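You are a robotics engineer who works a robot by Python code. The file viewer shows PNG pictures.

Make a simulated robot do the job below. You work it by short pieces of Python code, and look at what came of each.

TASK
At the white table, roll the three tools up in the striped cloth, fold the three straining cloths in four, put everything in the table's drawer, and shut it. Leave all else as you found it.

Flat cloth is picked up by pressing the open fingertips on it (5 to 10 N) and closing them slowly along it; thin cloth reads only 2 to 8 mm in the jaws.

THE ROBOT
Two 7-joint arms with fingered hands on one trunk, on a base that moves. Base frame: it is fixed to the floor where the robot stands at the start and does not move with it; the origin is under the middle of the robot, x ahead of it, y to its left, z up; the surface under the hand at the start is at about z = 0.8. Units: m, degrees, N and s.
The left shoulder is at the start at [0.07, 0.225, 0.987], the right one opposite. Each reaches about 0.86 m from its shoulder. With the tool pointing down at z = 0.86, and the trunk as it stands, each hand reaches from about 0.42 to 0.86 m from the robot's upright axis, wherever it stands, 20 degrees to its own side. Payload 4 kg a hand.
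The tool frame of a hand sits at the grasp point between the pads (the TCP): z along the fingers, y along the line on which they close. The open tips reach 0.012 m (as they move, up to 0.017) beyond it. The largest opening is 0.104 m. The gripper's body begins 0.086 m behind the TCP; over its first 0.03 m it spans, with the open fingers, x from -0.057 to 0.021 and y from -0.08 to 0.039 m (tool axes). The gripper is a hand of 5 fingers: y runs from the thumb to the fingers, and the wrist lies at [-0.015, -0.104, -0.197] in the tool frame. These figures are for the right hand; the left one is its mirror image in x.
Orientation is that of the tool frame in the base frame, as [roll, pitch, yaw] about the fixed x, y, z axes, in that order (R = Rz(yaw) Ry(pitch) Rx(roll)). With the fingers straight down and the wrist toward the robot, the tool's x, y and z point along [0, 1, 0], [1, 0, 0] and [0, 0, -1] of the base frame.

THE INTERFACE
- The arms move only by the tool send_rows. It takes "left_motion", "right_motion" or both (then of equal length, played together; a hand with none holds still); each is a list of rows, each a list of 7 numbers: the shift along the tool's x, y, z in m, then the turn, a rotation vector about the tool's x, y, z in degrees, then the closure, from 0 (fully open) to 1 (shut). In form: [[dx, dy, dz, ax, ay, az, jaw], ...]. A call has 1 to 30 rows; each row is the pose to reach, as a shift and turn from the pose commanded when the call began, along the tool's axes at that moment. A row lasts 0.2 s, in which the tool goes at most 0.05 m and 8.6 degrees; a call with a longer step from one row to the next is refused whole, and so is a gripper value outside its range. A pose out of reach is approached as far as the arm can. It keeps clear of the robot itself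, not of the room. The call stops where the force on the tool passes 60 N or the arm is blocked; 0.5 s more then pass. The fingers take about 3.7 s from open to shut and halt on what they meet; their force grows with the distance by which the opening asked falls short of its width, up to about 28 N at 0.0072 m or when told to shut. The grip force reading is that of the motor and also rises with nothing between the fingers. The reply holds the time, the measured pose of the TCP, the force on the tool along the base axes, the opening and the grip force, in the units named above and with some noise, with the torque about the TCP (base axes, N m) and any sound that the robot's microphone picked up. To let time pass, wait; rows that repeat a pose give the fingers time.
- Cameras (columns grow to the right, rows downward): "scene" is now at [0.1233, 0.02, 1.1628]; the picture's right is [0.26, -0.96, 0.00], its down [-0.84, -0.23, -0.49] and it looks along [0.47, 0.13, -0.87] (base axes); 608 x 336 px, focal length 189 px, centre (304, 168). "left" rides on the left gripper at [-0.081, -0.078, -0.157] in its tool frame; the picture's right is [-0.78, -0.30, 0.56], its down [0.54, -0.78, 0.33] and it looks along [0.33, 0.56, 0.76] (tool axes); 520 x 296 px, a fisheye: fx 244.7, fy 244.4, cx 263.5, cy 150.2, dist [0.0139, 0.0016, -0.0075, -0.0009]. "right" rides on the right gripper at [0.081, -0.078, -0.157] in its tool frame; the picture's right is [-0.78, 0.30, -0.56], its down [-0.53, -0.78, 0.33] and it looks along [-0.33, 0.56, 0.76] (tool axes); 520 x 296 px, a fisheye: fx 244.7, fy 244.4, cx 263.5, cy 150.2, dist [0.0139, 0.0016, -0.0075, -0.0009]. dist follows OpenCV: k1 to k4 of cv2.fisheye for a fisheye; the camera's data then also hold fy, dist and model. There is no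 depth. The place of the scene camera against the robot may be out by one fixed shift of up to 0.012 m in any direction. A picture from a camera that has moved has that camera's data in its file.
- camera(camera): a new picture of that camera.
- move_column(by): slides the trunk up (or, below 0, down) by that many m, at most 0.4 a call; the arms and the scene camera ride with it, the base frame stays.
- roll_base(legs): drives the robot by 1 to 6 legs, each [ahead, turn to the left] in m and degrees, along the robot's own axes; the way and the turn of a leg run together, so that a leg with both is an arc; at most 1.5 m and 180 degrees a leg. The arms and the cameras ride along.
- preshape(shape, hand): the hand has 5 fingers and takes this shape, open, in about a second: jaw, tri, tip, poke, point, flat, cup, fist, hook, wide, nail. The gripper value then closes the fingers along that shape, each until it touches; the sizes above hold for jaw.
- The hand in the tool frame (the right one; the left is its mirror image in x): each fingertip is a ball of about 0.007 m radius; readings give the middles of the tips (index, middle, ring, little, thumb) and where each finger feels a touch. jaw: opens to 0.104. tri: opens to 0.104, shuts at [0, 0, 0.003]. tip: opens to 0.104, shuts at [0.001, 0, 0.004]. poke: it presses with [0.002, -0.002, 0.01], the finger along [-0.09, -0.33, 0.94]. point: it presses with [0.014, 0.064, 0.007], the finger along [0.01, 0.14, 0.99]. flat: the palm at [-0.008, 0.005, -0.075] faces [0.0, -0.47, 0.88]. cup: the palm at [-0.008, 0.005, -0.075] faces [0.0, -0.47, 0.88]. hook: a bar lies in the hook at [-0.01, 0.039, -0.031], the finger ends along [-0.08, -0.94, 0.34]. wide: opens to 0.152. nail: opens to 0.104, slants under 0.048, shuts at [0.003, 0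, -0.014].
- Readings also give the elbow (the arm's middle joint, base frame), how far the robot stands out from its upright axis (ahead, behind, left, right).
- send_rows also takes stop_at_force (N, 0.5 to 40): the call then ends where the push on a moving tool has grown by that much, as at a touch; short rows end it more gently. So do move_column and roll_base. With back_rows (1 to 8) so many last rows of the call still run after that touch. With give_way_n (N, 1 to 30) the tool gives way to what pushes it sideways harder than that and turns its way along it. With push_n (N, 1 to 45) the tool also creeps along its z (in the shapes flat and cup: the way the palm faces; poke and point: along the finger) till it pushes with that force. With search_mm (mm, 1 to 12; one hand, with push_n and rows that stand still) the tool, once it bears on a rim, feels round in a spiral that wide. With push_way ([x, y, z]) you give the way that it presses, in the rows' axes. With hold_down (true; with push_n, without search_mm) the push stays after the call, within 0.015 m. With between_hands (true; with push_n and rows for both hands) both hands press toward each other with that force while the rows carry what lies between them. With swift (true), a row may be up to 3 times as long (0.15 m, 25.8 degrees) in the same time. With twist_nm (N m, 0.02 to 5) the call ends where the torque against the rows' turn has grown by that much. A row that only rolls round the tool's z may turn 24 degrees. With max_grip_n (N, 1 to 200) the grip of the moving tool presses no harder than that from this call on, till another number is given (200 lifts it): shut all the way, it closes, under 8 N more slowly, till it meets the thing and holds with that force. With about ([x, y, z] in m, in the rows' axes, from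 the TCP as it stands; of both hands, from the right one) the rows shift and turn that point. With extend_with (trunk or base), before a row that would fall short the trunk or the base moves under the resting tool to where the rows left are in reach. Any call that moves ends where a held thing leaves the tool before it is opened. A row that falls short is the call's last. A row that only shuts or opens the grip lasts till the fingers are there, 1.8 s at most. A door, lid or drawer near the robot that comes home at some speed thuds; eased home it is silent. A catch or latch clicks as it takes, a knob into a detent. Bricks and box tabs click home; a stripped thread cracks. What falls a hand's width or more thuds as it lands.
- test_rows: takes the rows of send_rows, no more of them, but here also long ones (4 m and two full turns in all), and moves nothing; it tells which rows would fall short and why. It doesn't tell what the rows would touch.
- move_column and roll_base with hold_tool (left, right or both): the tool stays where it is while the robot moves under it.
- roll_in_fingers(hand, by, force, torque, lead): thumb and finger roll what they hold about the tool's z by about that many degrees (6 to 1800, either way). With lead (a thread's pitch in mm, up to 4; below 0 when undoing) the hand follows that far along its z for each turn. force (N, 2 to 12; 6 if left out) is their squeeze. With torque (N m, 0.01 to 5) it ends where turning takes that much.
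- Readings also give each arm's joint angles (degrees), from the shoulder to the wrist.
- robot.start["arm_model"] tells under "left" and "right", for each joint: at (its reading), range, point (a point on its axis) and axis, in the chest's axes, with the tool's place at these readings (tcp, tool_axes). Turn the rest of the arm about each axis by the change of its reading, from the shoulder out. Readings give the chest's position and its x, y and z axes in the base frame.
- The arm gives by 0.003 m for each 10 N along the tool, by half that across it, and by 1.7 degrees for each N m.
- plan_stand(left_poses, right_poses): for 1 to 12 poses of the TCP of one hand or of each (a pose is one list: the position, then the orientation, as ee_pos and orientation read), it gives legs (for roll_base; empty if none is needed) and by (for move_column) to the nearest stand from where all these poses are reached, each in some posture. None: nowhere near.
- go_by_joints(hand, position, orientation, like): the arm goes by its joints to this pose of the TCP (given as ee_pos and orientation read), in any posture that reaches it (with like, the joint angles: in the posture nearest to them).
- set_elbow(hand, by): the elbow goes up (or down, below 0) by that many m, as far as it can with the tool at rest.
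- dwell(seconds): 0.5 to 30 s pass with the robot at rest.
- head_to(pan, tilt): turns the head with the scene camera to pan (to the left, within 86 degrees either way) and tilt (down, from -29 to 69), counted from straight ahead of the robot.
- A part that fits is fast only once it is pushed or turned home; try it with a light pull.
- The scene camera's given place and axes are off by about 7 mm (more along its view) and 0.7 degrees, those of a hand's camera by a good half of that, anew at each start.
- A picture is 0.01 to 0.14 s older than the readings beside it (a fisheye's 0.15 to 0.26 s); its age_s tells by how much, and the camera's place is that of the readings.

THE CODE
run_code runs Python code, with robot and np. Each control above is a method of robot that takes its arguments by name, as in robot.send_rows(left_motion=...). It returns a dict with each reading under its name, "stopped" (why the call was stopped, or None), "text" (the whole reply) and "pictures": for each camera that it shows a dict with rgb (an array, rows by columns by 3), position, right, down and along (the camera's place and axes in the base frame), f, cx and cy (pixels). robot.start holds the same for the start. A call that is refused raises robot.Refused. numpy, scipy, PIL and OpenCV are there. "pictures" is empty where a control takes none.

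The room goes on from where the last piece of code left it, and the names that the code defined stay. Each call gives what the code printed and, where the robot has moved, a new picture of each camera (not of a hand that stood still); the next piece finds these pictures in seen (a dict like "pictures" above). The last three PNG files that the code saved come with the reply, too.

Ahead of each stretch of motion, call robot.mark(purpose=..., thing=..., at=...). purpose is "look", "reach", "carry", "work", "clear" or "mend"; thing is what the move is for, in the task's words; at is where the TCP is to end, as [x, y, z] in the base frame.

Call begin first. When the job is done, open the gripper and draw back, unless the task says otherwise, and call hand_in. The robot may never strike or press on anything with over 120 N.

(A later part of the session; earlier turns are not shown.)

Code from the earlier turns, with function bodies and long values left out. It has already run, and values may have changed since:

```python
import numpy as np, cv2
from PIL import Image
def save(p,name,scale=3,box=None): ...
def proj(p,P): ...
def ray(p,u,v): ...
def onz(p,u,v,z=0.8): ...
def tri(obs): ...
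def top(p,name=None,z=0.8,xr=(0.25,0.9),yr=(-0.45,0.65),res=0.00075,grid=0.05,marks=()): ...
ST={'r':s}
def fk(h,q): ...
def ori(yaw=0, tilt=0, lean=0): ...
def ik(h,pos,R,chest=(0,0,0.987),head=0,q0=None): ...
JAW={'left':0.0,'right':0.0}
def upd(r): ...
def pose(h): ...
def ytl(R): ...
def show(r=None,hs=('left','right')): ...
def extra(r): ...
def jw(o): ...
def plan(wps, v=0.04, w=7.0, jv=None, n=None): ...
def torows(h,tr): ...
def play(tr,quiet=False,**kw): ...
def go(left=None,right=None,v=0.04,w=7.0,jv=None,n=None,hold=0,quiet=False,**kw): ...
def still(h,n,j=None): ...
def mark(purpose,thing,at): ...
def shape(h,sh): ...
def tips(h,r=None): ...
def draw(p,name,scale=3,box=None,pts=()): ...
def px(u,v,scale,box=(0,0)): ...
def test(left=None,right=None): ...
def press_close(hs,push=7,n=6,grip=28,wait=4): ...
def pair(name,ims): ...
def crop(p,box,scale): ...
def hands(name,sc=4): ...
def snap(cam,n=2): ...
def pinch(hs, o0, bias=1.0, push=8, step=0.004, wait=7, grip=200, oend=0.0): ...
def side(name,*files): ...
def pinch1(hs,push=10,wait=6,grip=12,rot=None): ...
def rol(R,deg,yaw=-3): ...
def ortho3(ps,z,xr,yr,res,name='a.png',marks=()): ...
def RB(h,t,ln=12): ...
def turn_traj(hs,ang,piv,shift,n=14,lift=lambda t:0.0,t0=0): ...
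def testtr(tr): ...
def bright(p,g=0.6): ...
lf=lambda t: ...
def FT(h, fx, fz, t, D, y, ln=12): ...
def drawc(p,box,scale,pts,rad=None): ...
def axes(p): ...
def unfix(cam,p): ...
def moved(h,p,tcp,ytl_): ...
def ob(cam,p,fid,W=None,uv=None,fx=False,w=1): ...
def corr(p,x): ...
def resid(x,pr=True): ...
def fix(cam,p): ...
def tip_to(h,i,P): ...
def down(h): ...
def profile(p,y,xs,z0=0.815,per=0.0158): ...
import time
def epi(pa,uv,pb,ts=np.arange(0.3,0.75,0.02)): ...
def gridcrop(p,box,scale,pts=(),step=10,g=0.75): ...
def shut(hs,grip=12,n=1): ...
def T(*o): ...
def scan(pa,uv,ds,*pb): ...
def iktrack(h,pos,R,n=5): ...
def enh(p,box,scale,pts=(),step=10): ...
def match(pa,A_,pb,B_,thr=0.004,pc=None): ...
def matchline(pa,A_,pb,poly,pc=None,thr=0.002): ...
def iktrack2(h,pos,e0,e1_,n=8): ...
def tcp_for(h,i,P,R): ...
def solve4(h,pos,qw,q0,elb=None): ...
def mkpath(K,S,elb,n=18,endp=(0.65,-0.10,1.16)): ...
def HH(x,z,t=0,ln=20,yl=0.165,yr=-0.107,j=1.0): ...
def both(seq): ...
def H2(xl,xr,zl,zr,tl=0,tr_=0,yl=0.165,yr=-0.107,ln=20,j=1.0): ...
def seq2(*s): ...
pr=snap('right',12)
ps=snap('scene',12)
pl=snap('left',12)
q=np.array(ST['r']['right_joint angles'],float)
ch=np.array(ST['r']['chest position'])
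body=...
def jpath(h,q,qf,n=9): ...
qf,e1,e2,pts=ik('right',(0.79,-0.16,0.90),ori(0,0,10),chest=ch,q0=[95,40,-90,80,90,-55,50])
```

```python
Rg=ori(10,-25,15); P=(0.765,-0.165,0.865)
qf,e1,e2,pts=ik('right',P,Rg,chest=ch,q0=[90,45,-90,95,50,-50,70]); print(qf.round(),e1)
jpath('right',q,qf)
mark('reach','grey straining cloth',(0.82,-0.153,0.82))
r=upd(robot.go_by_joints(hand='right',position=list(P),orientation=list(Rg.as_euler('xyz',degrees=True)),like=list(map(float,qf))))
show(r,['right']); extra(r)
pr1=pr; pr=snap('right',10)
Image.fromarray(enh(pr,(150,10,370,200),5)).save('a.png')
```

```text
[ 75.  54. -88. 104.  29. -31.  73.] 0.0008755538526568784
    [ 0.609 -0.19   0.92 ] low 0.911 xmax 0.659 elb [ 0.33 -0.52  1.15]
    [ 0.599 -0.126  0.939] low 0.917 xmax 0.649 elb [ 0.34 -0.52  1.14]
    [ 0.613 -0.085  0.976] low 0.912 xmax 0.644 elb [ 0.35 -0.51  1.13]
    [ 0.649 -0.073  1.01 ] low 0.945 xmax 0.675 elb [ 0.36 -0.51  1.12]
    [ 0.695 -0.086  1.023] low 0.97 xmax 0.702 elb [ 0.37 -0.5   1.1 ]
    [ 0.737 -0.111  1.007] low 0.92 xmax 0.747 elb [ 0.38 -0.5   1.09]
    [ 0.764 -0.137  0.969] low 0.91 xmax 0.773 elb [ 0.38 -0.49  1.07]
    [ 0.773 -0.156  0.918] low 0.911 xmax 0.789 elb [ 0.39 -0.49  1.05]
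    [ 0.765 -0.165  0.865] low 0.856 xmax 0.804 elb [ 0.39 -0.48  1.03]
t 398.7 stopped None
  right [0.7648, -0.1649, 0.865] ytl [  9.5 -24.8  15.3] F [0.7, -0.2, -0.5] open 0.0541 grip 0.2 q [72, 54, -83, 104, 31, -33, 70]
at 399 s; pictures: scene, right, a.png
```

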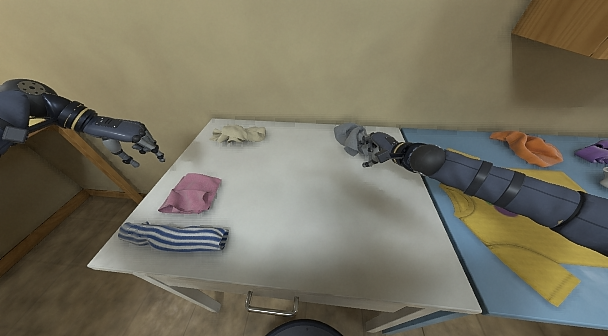

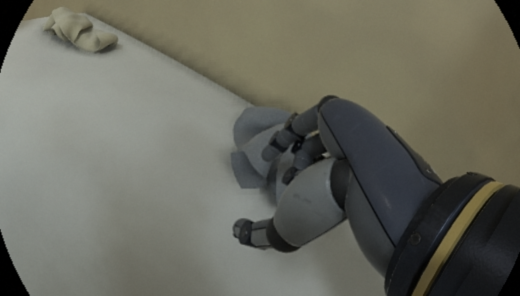

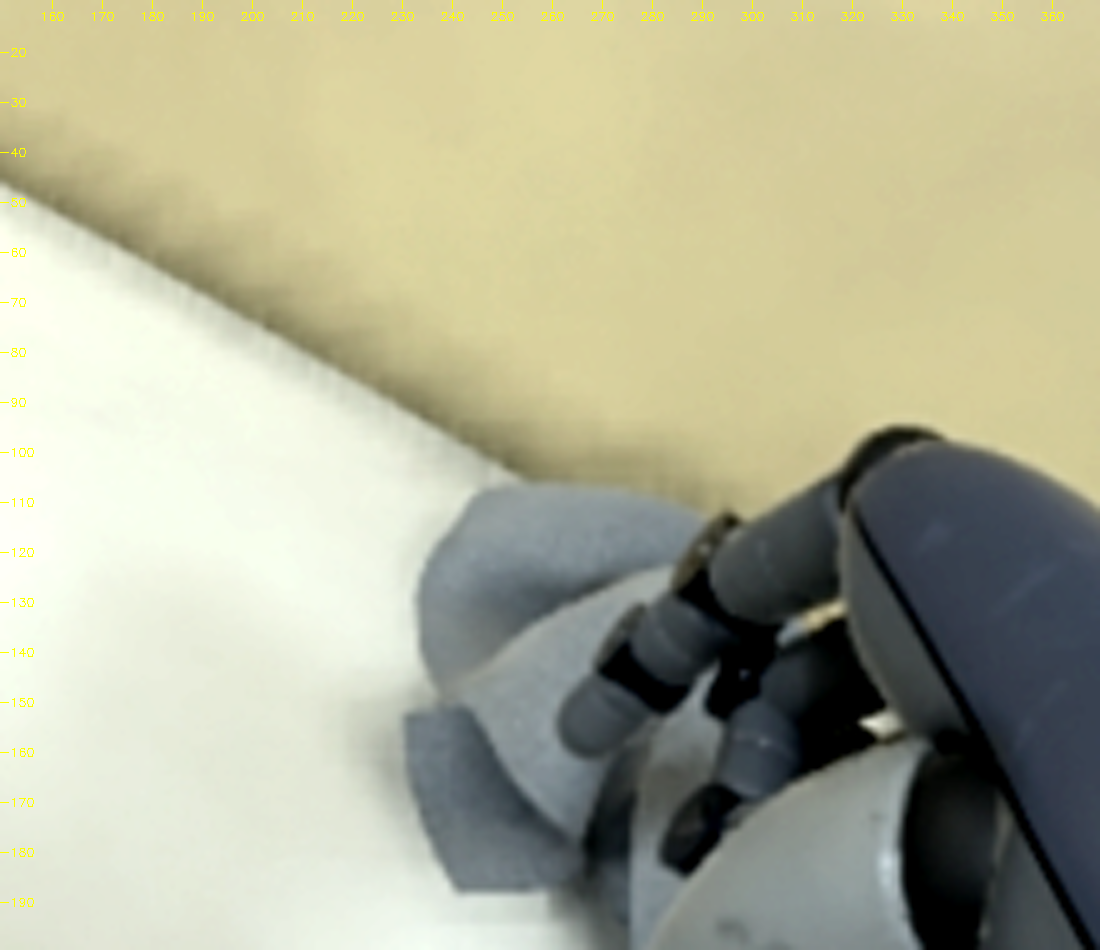

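```python
T((ps,353,156.3),(pr1,261,93.5),(pr,241,187.7)); T((ps,343.5,148.5),(pr1,249.5,70.5),(pr,230.5,152.3)); T((pr1,257,68.5),(pr,243,151)); T((pr1,255,66.5),(pr,238,148)); T((pr1,274,85),(pr,265,179)); T((pr1,275,90),(pr,266,184))
matchline(pr1,[(252,79),(256,87)],pr,[(230.5,152.3),(232,170),(241,187.7)],ps)
matchline(pr1,[(259,70),(263,77),(268,82)],pr,[(238,148),(244,152),(250,164),(258,173),(265,179)],ps)
pl=snap('left',12)
X=[np.array(x) for x in [(0.818,-0.153,0.812),(0.85,-0.118,0.822)]]
pair('a.png',[enh(pl,(175,0,245,75),12,X),enh(pr,(215,125,290,200),12,X)])
```

```text
[ 0.816 -0.152  0.812] [0.001 0.002 0.002] dist 0.028
[ 0.851 -0.118  0.82 ] [0.001 0.001 0.001] dist 0.035
[ 0.867 -0.128  0.819] [0.001 0.001] dist 0.037
[ 0.885 -0.12   0.807] [0.001 0.001] dist 0.052
[ 0.845 -0.168  0.816] [0.002 0.002] dist 0.029
[ 0.827 -0.172  0.823] [0.001 0.001] dist 0.038
(252, 79)
     [231.7 166.3] [0.888, -0.122, 0.772] 0.0002 d 0.06 [342.0, 152.0]
(256, 87)
     [235.8 177.5] [0.87, -0.136, 0.773] 0.0 d 0.041 [346.0, 155.0]
(259, 70)
     [244.3 152.6] [0.865, -0.132, 0.819] 0.0 d 0.034 [346.0, 147.0]
(263, 77)
     [249.4 162.7] [0.85, -0.144, 0.82] 0.0001 d 0.023 [350.0, 149.0]
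(268, 82)
     [255.9 170.6] [0.843, -0.155, 0.82] 0.0001 d 0.023 [353.0, 150.0]
at 399 s; pictures: a.png
```

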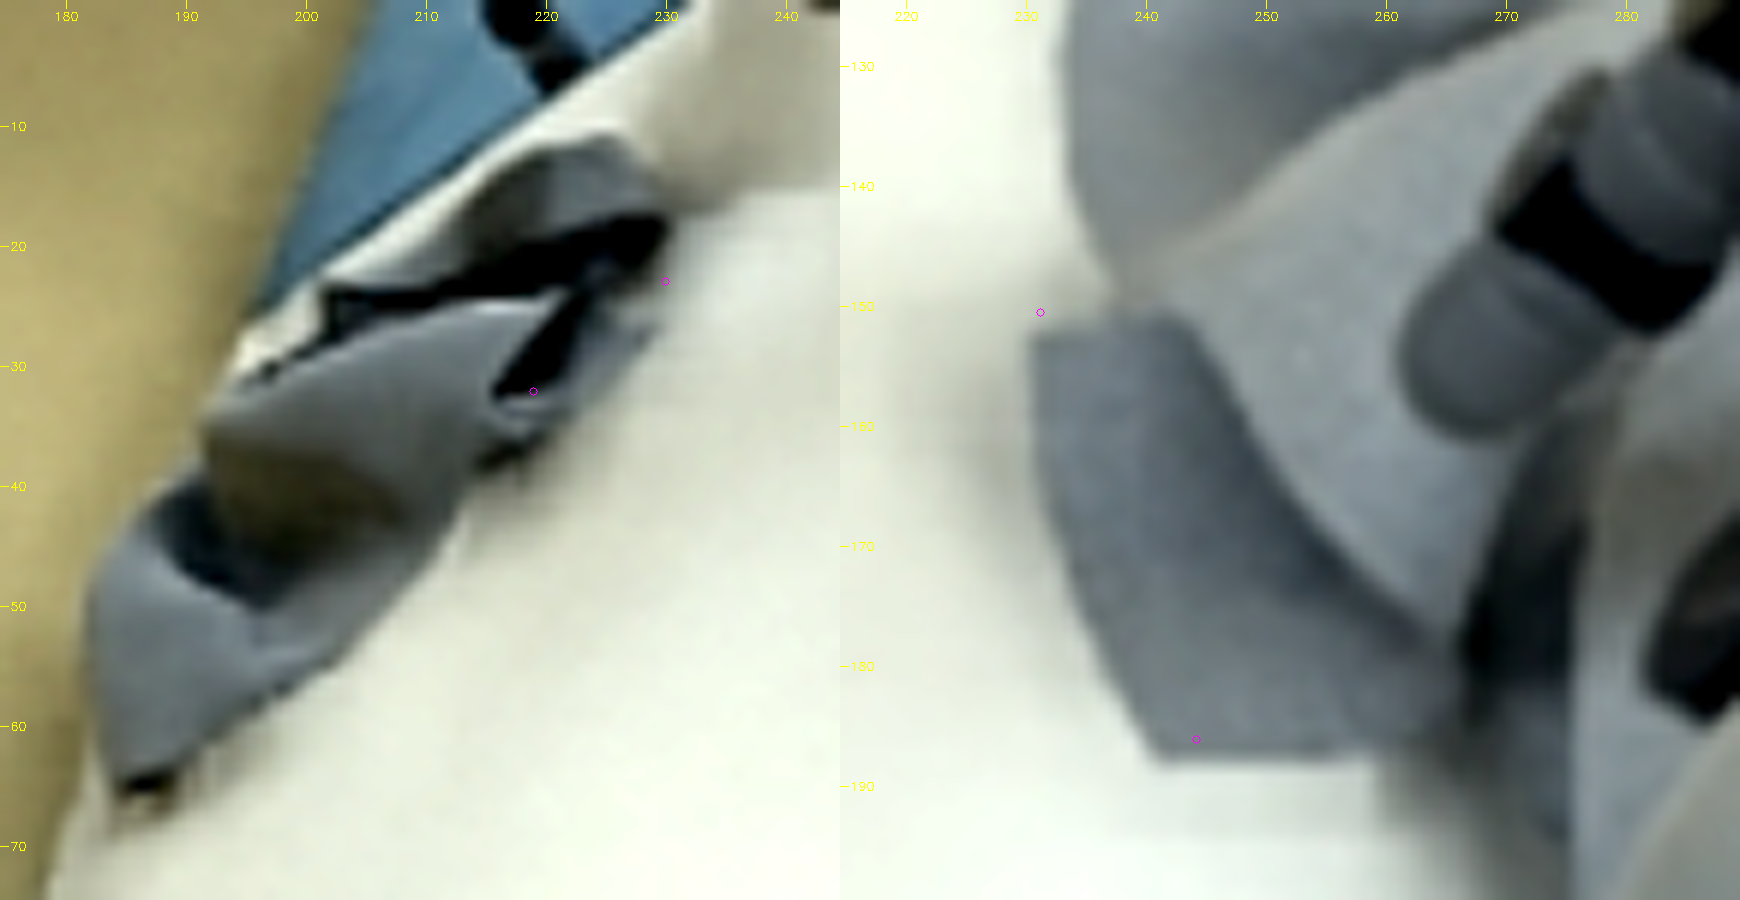

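```python
Rg=ori(0,-35,5)
mark('reach','grey straining cloth',(0.829,-0.151,0.816))
r=go(right=[((0.795,-0.154,0.838),Rg,jw(0.038)),((0.8155,-0.151,0.8255),Rg,jw(0.034))],v=0.015,w=5,jv=0.055)
print(tips('right')[[0,4]])
pr2=snap('right',4)
p0,R_=pose('right'); d=R_.inv().apply(np.array([0.829,-0.151,0.8155])-p0); n=6
r=upd(robot.send_rows(right_motion=[[*map(float,d*(i+1)/n),0,0,0,1.0] for i in range(n)]+[[*map(float,d),0,0,0,1.0]]*4,max_grip_n=12)); JAW['right']=1.0
show(r,['right']); print(r['right_fingertips'][0],r['right_fingertips'][4],tips('right')[[0,4]])
pr=snap('right',6)
pair('a.png',[enh(pr2,(205,130,305,240),7),enh(pr,(205,130,305,240),7)])
```

```text
t 400.5 stopped None
  right [0.8156, -0.1506, 0.8259] ytl [  0.4 -35.2   4.9] F [-1.4, -0.4, 1.3] open 0.032 grip 0.1 q [60, 40, -78, 96, -4, -50, 86]
   > right_touch: [-, -, -, -, [0.005, -0.0292, 0.0123]]
   > right joints allow a turn about the tool's z of: [180.0, -340.0]
[[ 0.838 -0.15   0.837]
 [ 0.797 -0.149  0.809]]
t 403.0 stopped None
  right [0.8289, -0.1515, 0.8153] ytl [  0.5 -35.3   4.9] F [-0.7, 0.8, -0.4] open 0.0 grip 11.5 q [60, 39, -78, 92, -5, -48, 86]
[0.003, 0.0031, 0.0037] [-0.001, -0.0056, 0.0031] [[ 0.833 -0.148  0.814]
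 [ 0.826 -0.152  0.809]]
at 403 s; pictures: scene, right, a.png
```

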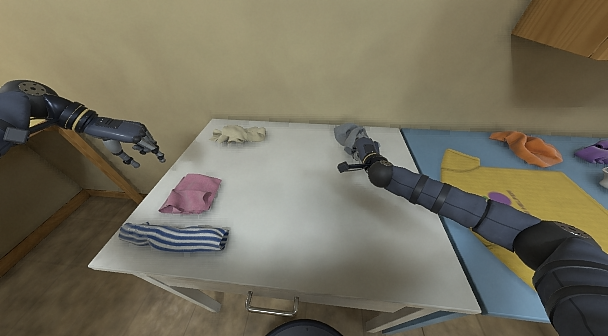

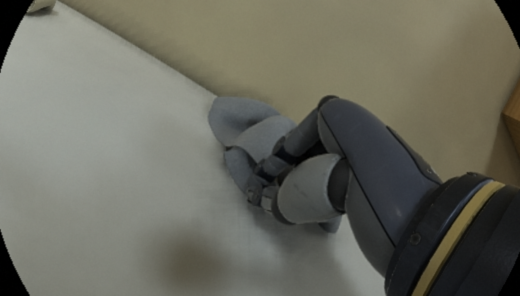

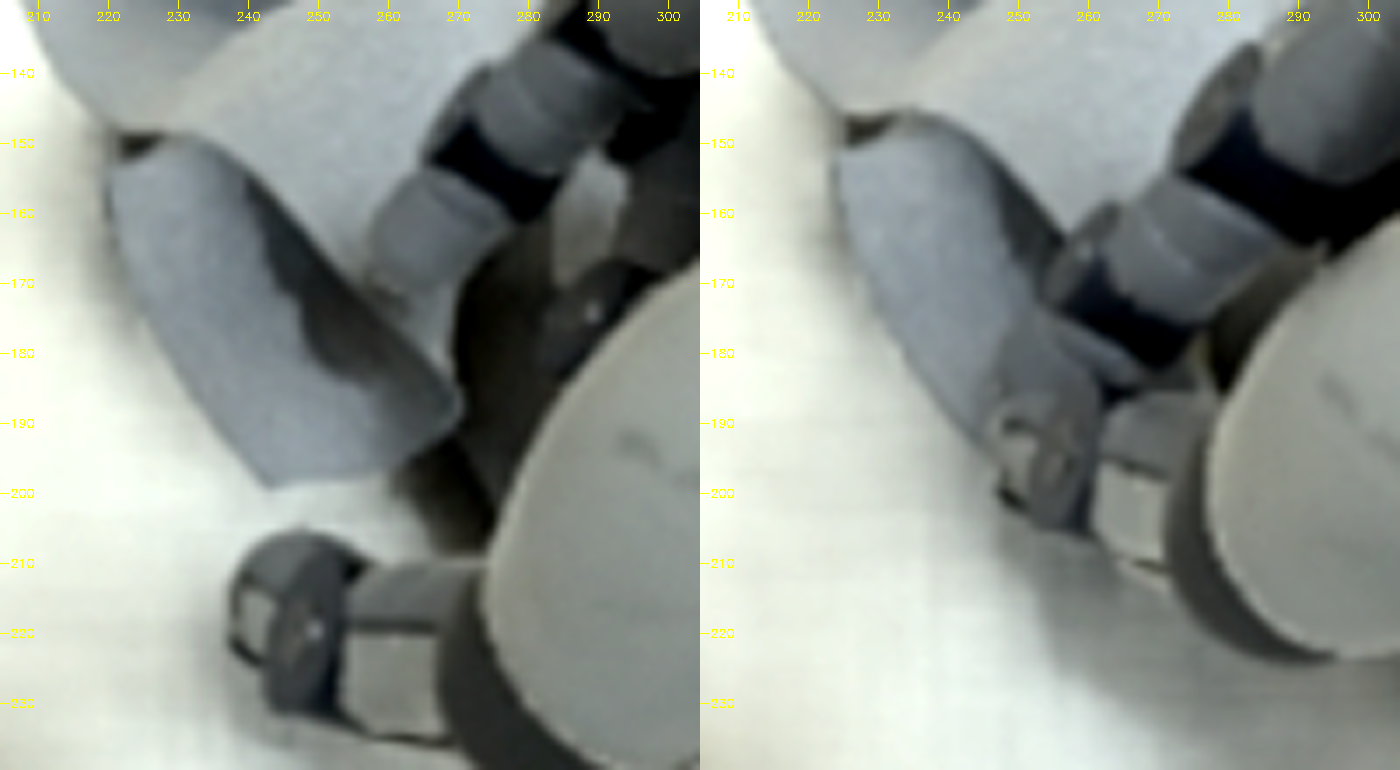

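```python
mark('work','grey straining cloth',(0.66,-0.03,1.25))
r=go(right=[((0.822,-0.15,0.845),ori(0,-30,5),1.0),((0.79,-0.135,0.915),ori(5,-15,0),1.0)],v=0.02,w=5)
print(r['right_fingertips'][0],r['right_fingertips'][4])
pr=snap('right',6); save(bright(pr,0.7),'r.png',4,(150,80,430,296))
```

```text
t 404.8 stopped None
  right [0.79, -0.1347, 0.915] ytl [  4.7 -15.1  -0.1] F [0.9, 0.0, -1.5] open 0.0 grip 2.8 q [81, 38, -79, 97, 40, -66, 61]
   > right joints allow a turn about the tool's z of: [140.0, -140.0]
[0.0024, 0.0043, 0.0038] [0.0002, -0.007, 0.0037]
at 405 s; pictures: scene, right, r.png
```

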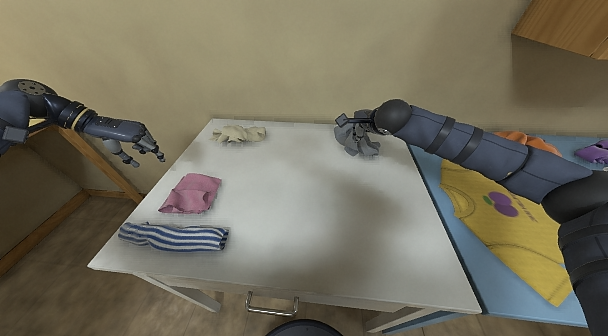

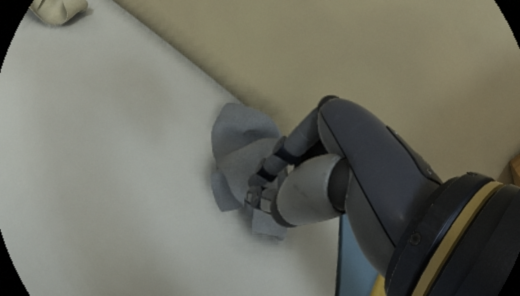

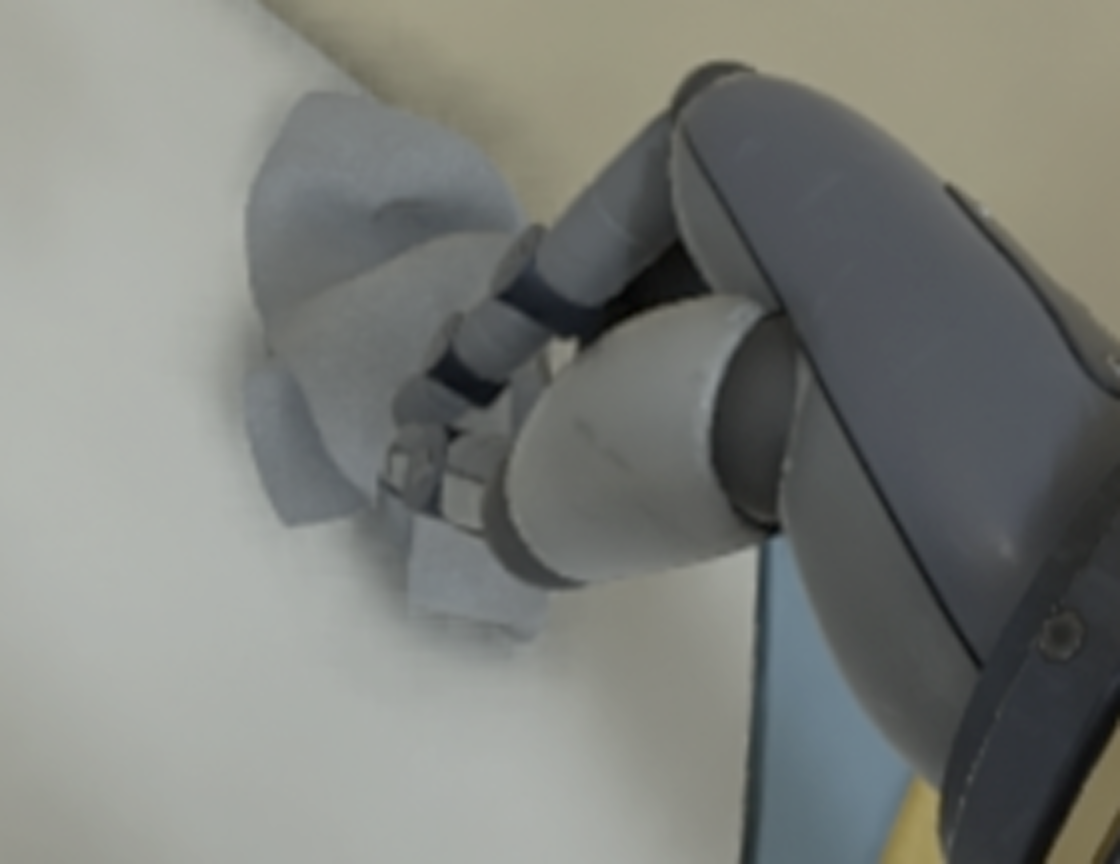

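```python
Rg=ori(-5,0.2,0); P=np.array([0.858,-0.152,0.8185])
mark('mend','grey straining cloth',P)
JAW['right']=1.0
r=go(right=[(P+[-0.015,0.003,0.06],Rg,jw(0.056)),(P,Rg,jw(0.056))],v=0.02,w=5,jv=0.07)
r=upd(robot.send_rows(right_motion=still('right',5),push_n=9)); show(r,['right'])
r=pinch1(['right'],wait=0,grip=12,push=9)
mark('work','grey straining cloth',(0.66,-0.03,1.40))
r=go(right=[((0.85,-0.15,0.85),ori(-3,-3,0),1.0),((0.81,-0.135,0.93),ori(5,-15,0),1.0)],v=0.025,w=5)
print(r['right_fingertips'][0],r['right_fingertips'][4])
pr=snap('right',6); save(bright(pr,0.7),'r.png',4,(150,80,430,296))
```

```text
t 407.7 stopped None
  right [0.8586, -0.1515, 0.8185] ytl [-4.6  0.1 -0.3] F [0.2, 0.3, 0.8] open 0.0554 grip 0.0 q [78, 22, -81, 61, 51, -63, 50]
   > right joints allow a turn about the tool's z of: [60.0, -60.0]
t 409.2 stopped None
  right [0.8585, -0.1516, 0.8124] ytl [-4.6 -0.5 -0.2] F [0.9, -1.0, 7.0] open 0.0561 grip 0.1 q [77, 23, -81, 61, 50, -62, 50]
t 411.7 stopped None
  right [0.8587, -0.1516, 0.81] ytl [-4.6 -0.2 -0.2] F [1.9, -1.3, 6.7] open 0.0224 grip 12.2 q [77, 22, -81, 61, 50, -62, 50]
   > right joints allow a turn about the tool's z of: [60.0, -60.0]
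right [0.0021, 0.011, 0.0013] [0.0016, -0.0054, -0.0013] [1.33, -0.97, 6.39]
t 413.7 stopped None
  right [0.811, -0.136, 0.9275] ytl [  4.7 -14.6   0.2] F [1.2, 0.8, -1.1] open 0.0089 grip 12.0 q [82, 36, -78, 92, 42, -65, 56]
   > right joints allow a turn about the tool's z of: [120.0, -120.0]
[0.0018, 0.0115, 0.0035] [0.0008, -0.0032, 0.0014]
at 414 s; pictures: scene, right, r.png
```

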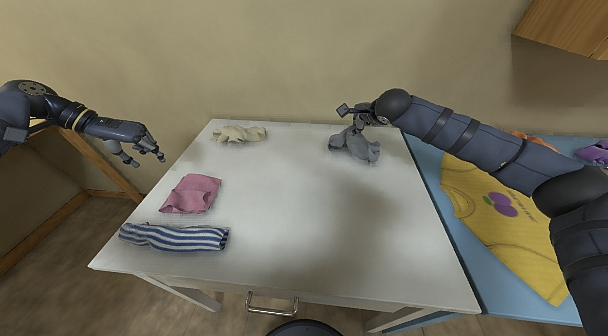

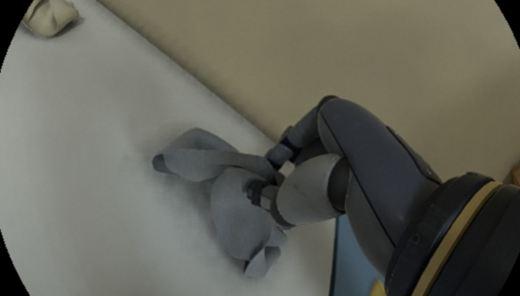

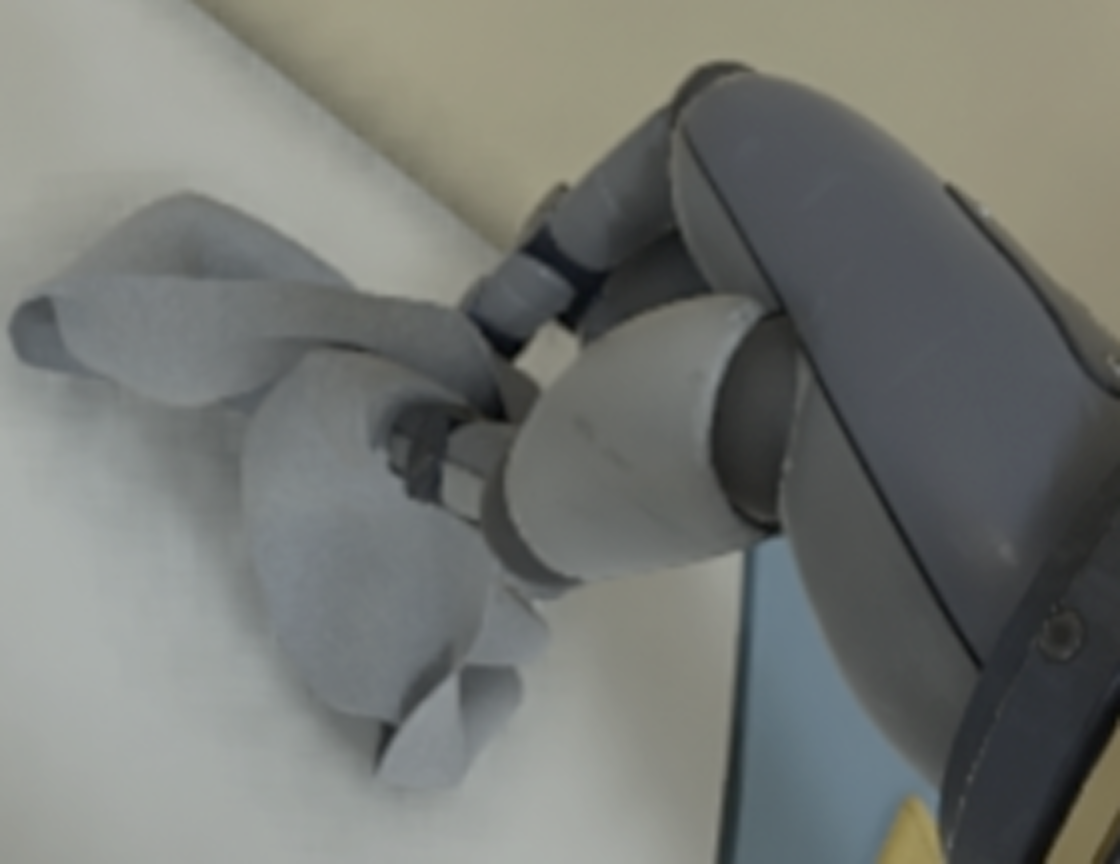

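```python
L=[((0.64,0.36,1.0),ori(-45,0,-35),jw(0.055)),((0.65,0.25,1.02),ori(-20,0,-80),jw(0.055))]
Rr=[((0.73,-0.08,1.15),ori(18,-35,0),1.0),((0.67,-0.02,1.37),ori(30,-55,0),1.0)]
tr=plan({'left':L,'right':Rr},v=0.035,w=7); testtr(tr)
r=play(tr)
time.sleep(3)
ps=snap('scene',6); pl=snap('left',6)
Image.fromarray(gridcrop(ps,(270,0,380,170),6)).save('b.png'); save(bright(pl,0.75),'l.png',2.5)
```

```text
every row is in reach
t 417.8 stopped None
  left [0.6504, 0.25, 1.0187] ytl [-20.2   0.2 -79.9] F [1.3, 4.8, 3.3] open 0.0545 grip 0.1 q [62, 69, -60, 86, 159, -60, 1]
  right [0.6711, -0.019, 1.3702] ytl [ 29.9 -55.1   0.2] F [-0.2, -0.4, -2.2] open 0.0089 grip 11.9 q [112, 32, -57, 101, 53, -62, 49]
   > left joints allow a turn about the tool's z of: [90.0, -120.0]
   > right joints allow a turn about the tool's z of: [150.0, -150.0]
at 421 s; pictures: scene, right, left, b.png, l.png
```

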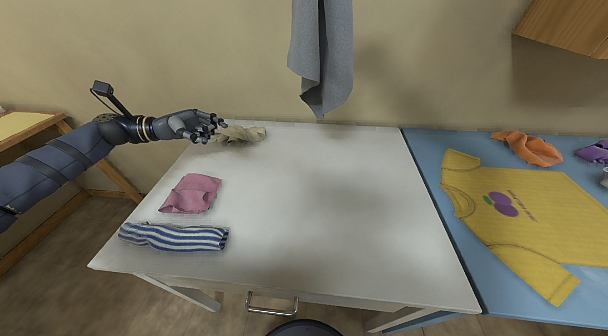

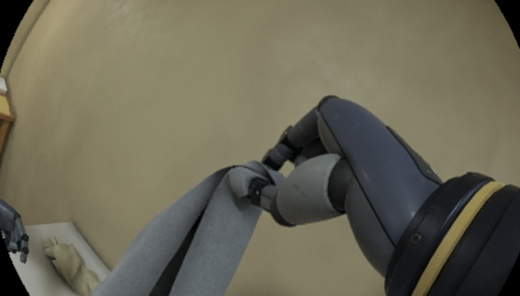

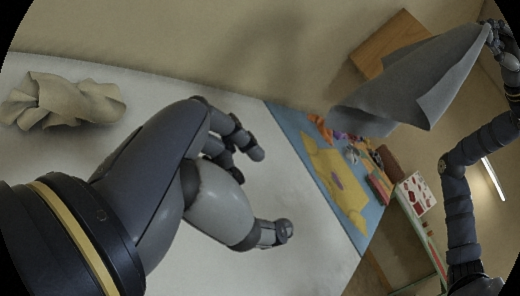

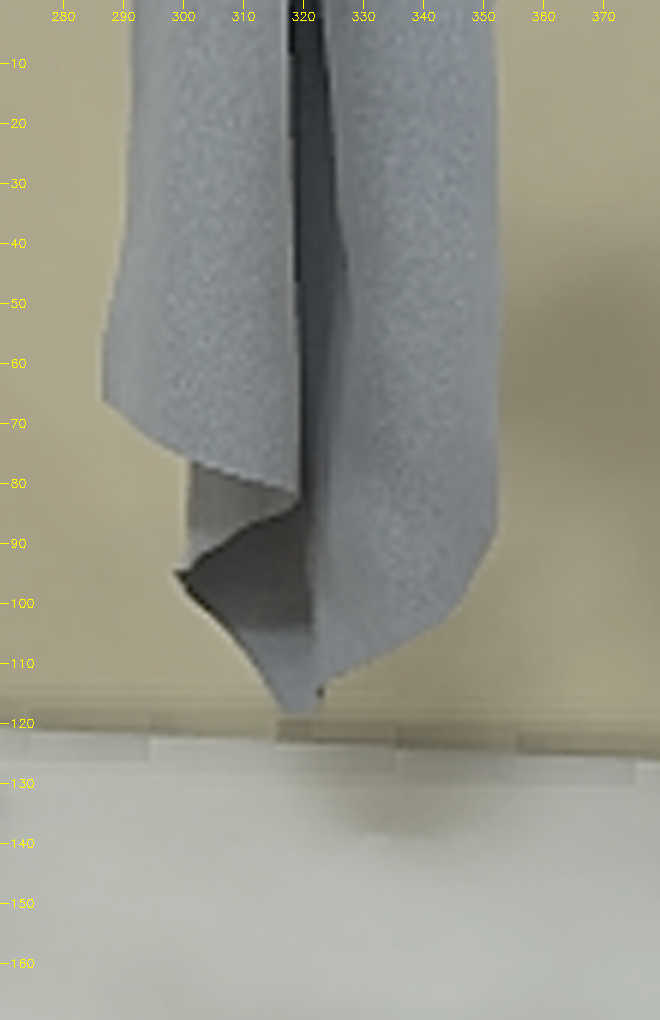

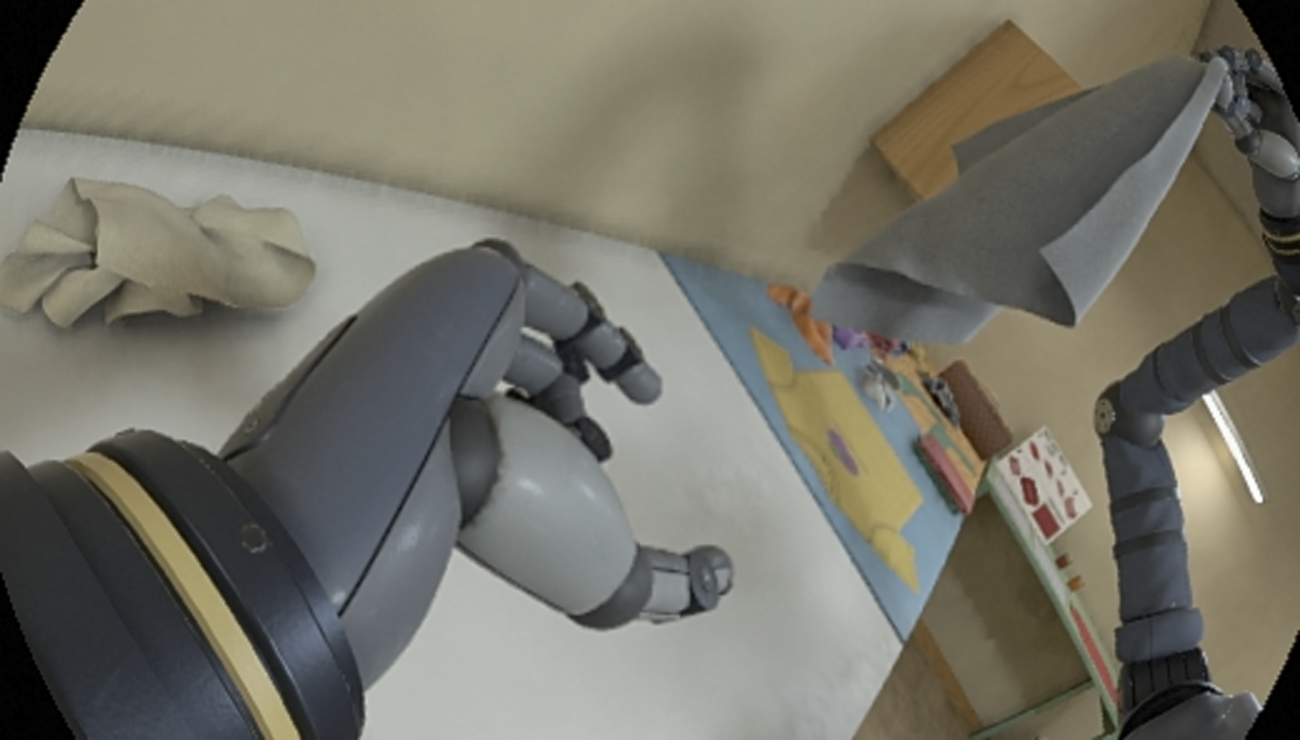

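```python
ps=snap('scene',8); pl=snap('left',10); pr=snap('right',8)
G=pose('right')[0]+pose('right')[1].apply([0,0,0.0043]); print('grip',G)
match(pl,[(416,99.5),(429,130),(324,124),(332,106),(385,137),(399,124)],ps,[(286.5,66),(319,82),(318,118.5),(299,95),(352.5,88),(345,101),(323,115)],thr=0.004)
matchline(ps,[(286.5,56),(290,42),(291.5,20),(292,2)],pl,[(416,99.5),(440,80),(465,57),(487,28)])
matchline(ps,[(292,71),(300,76),(310,79)],pl,[(416,99.5),(424,112),(429,122),(429,130)])
Image.fromarray(enh(pl,(310,0,520,150),6)).save('a.png'); Image.fromarray(enh(pr,(80,130,320,296),5)).save('b.png')
```

```text
grip [ 0.674 -0.017  1.368]
(416, 99.5)
     (286.5, 66) [0.653, 0.058, 1.172] 0.0011 d 0.211 
(429, 130)
     (319, 82) [0.605, -0.003, 1.164] 0.0019 d 0.215 
(324, 124)
     (318, 118.5) [0.724, -0.009, 1.023] 0.001 d 0.348 
(332, 106)
(385, 137)
(399, 124)
     (299, 95) [0.64, 0.035, 1.127] 0.0036 d 0.249 
     (352.5, 88) [0.648, -0.071, 1.134] 0.0021 d 0.241 
(286.5, 56)
     [426.1  91.3] [0.652, 0.057, 1.19] 0.0002 d 0.194 
(290, 42)
     [436.2  83.1] [0.652, 0.05, 1.211] 0.0 d 0.171 
(291.5, 20)
     [450.5  70.3] [0.653, 0.046, 1.242] 0.0006 d 0.142 
(292, 2)
     [459.7  61.8] [0.654, 0.044, 1.264] 0.0004 d 0.122 
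(292, 71)
     [424. 112.] [0.632, 0.046, 1.171] 0.0 d 0.211 
     [424. 112.] [0.632, 0.046, 1.171] 0.0 d 0.211 
(300, 76)
     [429.  123.7] [0.615, 0.03, 1.168] 0.0001 d 0.213 
(310, 79)
     [429.  128.3] [0.608, 0.012, 1.166] 0.0001 d 0.214
at 421 s; pictures: a.png, b.png
```

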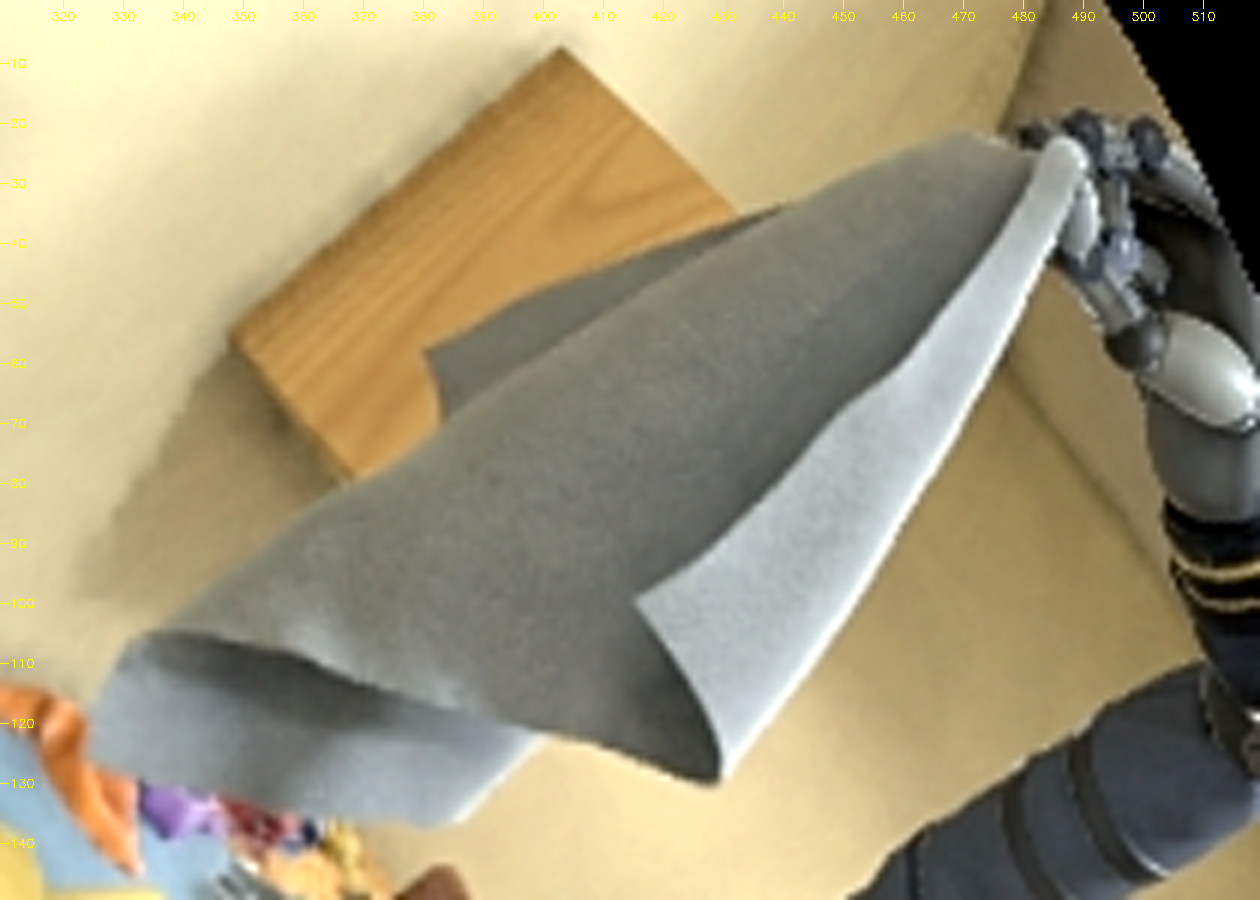

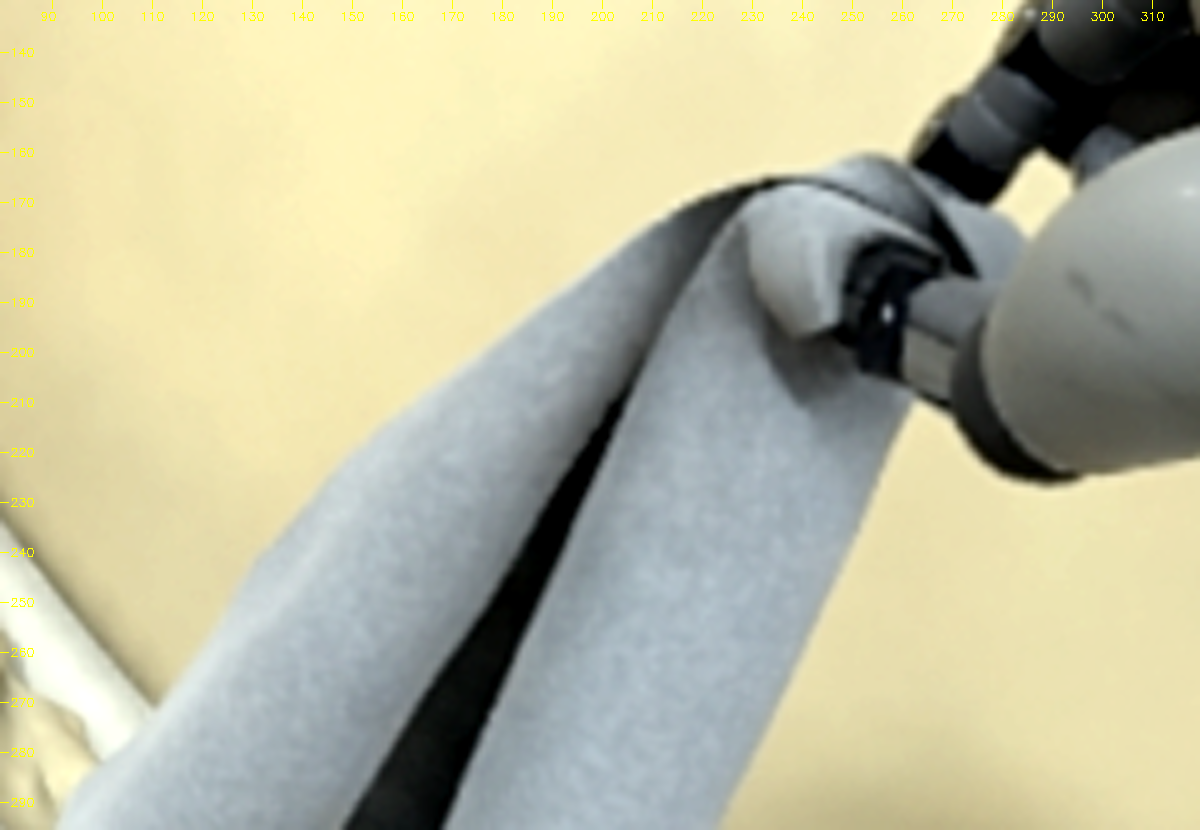

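```python
c=np.array([0.642,0.050,1.185])
for yaw,ln in [(-50,-105),(-40,-105),(-40,-95),(-30,-105)]:
    Rg=ori(yaw,0,ln); tgt=c-Rg.apply([0,0,0.0043]); pre=tgt-Rg.apply([0,0,0.06])
    print(yaw,ln,pre.round(3),iktrack('left',tgt,Rg),end=''); test(left=[(pre,Rg),(tgt,Rg),((0.66,0.04,1.255),ori(-75,0,-30)),((0.66,0.04,1.255),ori(-100,0,35))])
```

```text
-50 -105 [0.69  0.09  1.168] (array([ 73.,  34., -54.,  75., 163., -67.,  27.]), np.float64(0.0), np.float64(0.0), array([0.46, 0.4 , 1.02]))  left hand would fall short: row 3 (row 3: joint 6 at its end (1 is at the shoulder); short by 0.004 m and 3.0 degrees; another posture of the arm reaches the last pose; with extend_with the robot looks for a place from which the rows are in reach)
-40 -105 [0.682 0.098 1.168] (array([ 72.,  41., -55.,  86., 163., -52.,  26.]), np.float64(0.0), np.float64(0.0), array([0.44, 0.43, 1.01]))  every row is in reach
-40 -95 [0.683 0.099 1.179] (array([ 80.,  42., -63.,  83., 161., -56.,  24.]), np.float64(0.0), np.float64(0.0), array([0.45, 0.43, 1.05]))  every row is in reach
-30 -105 [0.673 0.104 1.168] (array([ 71.,  47., -57.,  96., 163., -38.,  25.]), np.float64(0.0), np.float64(0.0), array([0.42, 0.45, 1.02]))  every row is in reach
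at 421 s; pictures: scene
```

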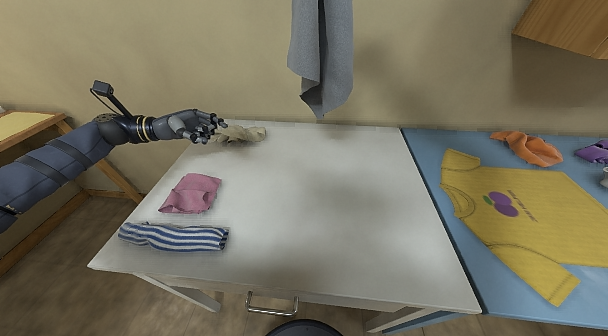

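```python
Rg=ori(-45,0,-103); tgt=c-Rg.apply([0,0,0.0043]); pre=tgt-Rg.apply([0,0,0.06])
mark('reach','grey straining cloth',tgt)
tr=plan({'left':[(pre,Rg,jw(0.042)),(tgt,Rg,jw(0.036))]},v=0.025,w=6); testtr(tr)
r=play(tr)
ps=snap('scene',4); pl=snap('left',6)
p,R=pose('left'); cc=p+R.apply([0,0,0.0043])
pair('a.png',[enh(ps,(255,20,325,100),9,[cc]),enh(pl,(225,130,325,240),720/110,[cc])[:720]])
```

```text
every row is in reach
t 424.3 stopped None
  left [0.6453, 0.0521, 1.1839] ytl [ -45.     0.1 -102.8] F [2.2, 3.2, 7.0] open 0.0366 grip 0.1 q [63, 28, -33, 80, 140, -67, 40]
   > left joints allow a turn about the tool's z of: [110.0, -80.0]
at 424 s; pictures: scene, left, a.png
```

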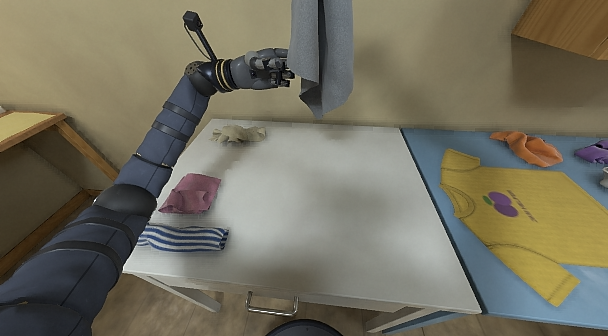

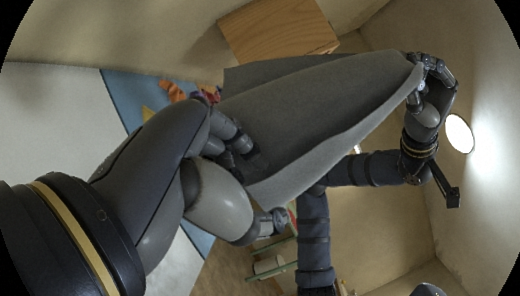

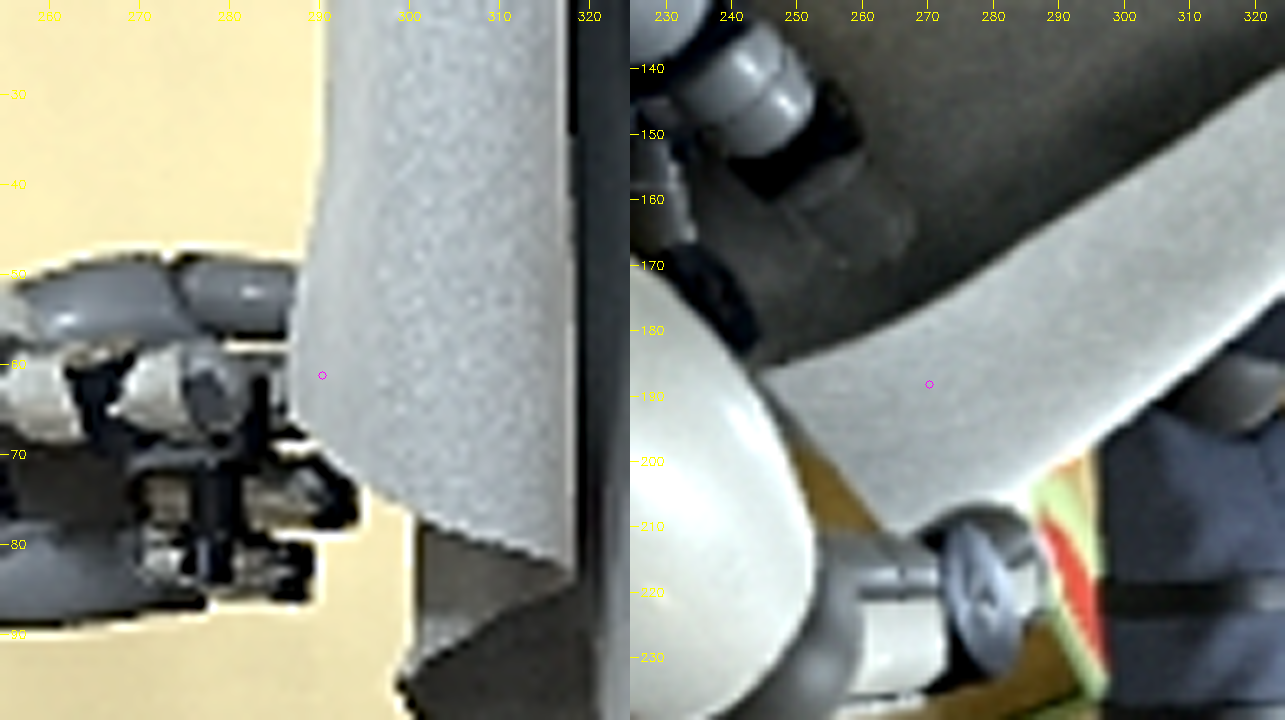

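```python
r=shut(['left'],12,1)
assert r['left_grasp_force']>9
mark('work','grey straining cloth',(0.66,0.04,1.255))
tr=plan({'left':[((0.66,0.04,1.25),ori(-72,0,-45),1.0)],'right':[((0.675,-0.135,1.25),ori(15,-25,38),1.0)]},v=0.03,w=7)
print([round(float(np.linalg.norm(a[0]-b[0])),3) for a,b in zip(tr['left'],tr['right'])]); testtr(tr)
r=play(tr)
assert not r['stopped']
r=upd(robot.send_rows(right_motion=still('right',1,jw(0.04))))
mark('reach','grey straining cloth',(0.68,0.0,0.98))
tr=plan({'left':[((0.66,0.04,1.26),ori(-95,0,35),1.0)],'right':[((0.70,-0.16,1.03),ori(25,0,62),jw(0.05))]},v=0.03,w=7); testtr(tr)
r=play(tr)
time.sleep(3)
ps=snap('scene',6); pl=snap('left',6); pr=snap('right',6)
Image.fromarray(gridcrop(ps,(240,0,370,200),5)).save('b.png'); save(bright(pl,0.75),'l.png',2.5); save(bright(pr,0.75),'r.png',2.5)
```

```text
t 426.2 stopped None
  left [0.6446, 0.0522, 1.1836] ytl [ -45.     0.1 -102.8] F [2.0, 1.4, 6.3] open 0.0 grip 4.3 q [63, 28, -33, 80, 140, -67, 40]
   > left joints allow a turn about the tool's z of: [110.0, -80.0]
left [-0.002  0.006  0.005] [ 0.001 -0.008  0.004] 0.0147
Traceback (most recent call last):
  File "code147", line 2, in <module>
    assert r['left_grasp_force']>9
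           ^^^^^^^^^^^^^^^^^^^^^^^
AssertionError
at 426 s; pictures: scene, left
```

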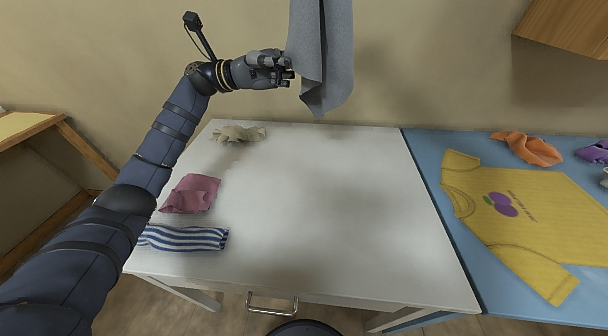

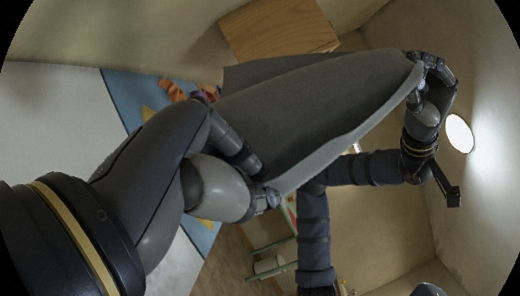

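```python
r=upd(robot.dwell(seconds=0.5)); show(r,['left']); print(r['left_fingertips'][0],r['left_fingertips'][4])
ps=snap('scene',4); pl=snap('left',6)
pair('a.png',[enh(ps,(255,20,325,100),9),enh(pl,(225,130,325,240),720/110)[:720]])
```

```text
t 427.8 stopped None
  left [0.6446, 0.0522, 1.1836] ytl [ -45.     0.1 -102.8] F [1.9, 1.4, 6.2] open 0.0 grip 11.6 q [63, 28, -33, 80, 140, -67, 40]
[-0.0002, 0.0053, 0.0044] [0.0013, -0.0066, 0.0041]
at 428 s; pictures: scene, a.png
```

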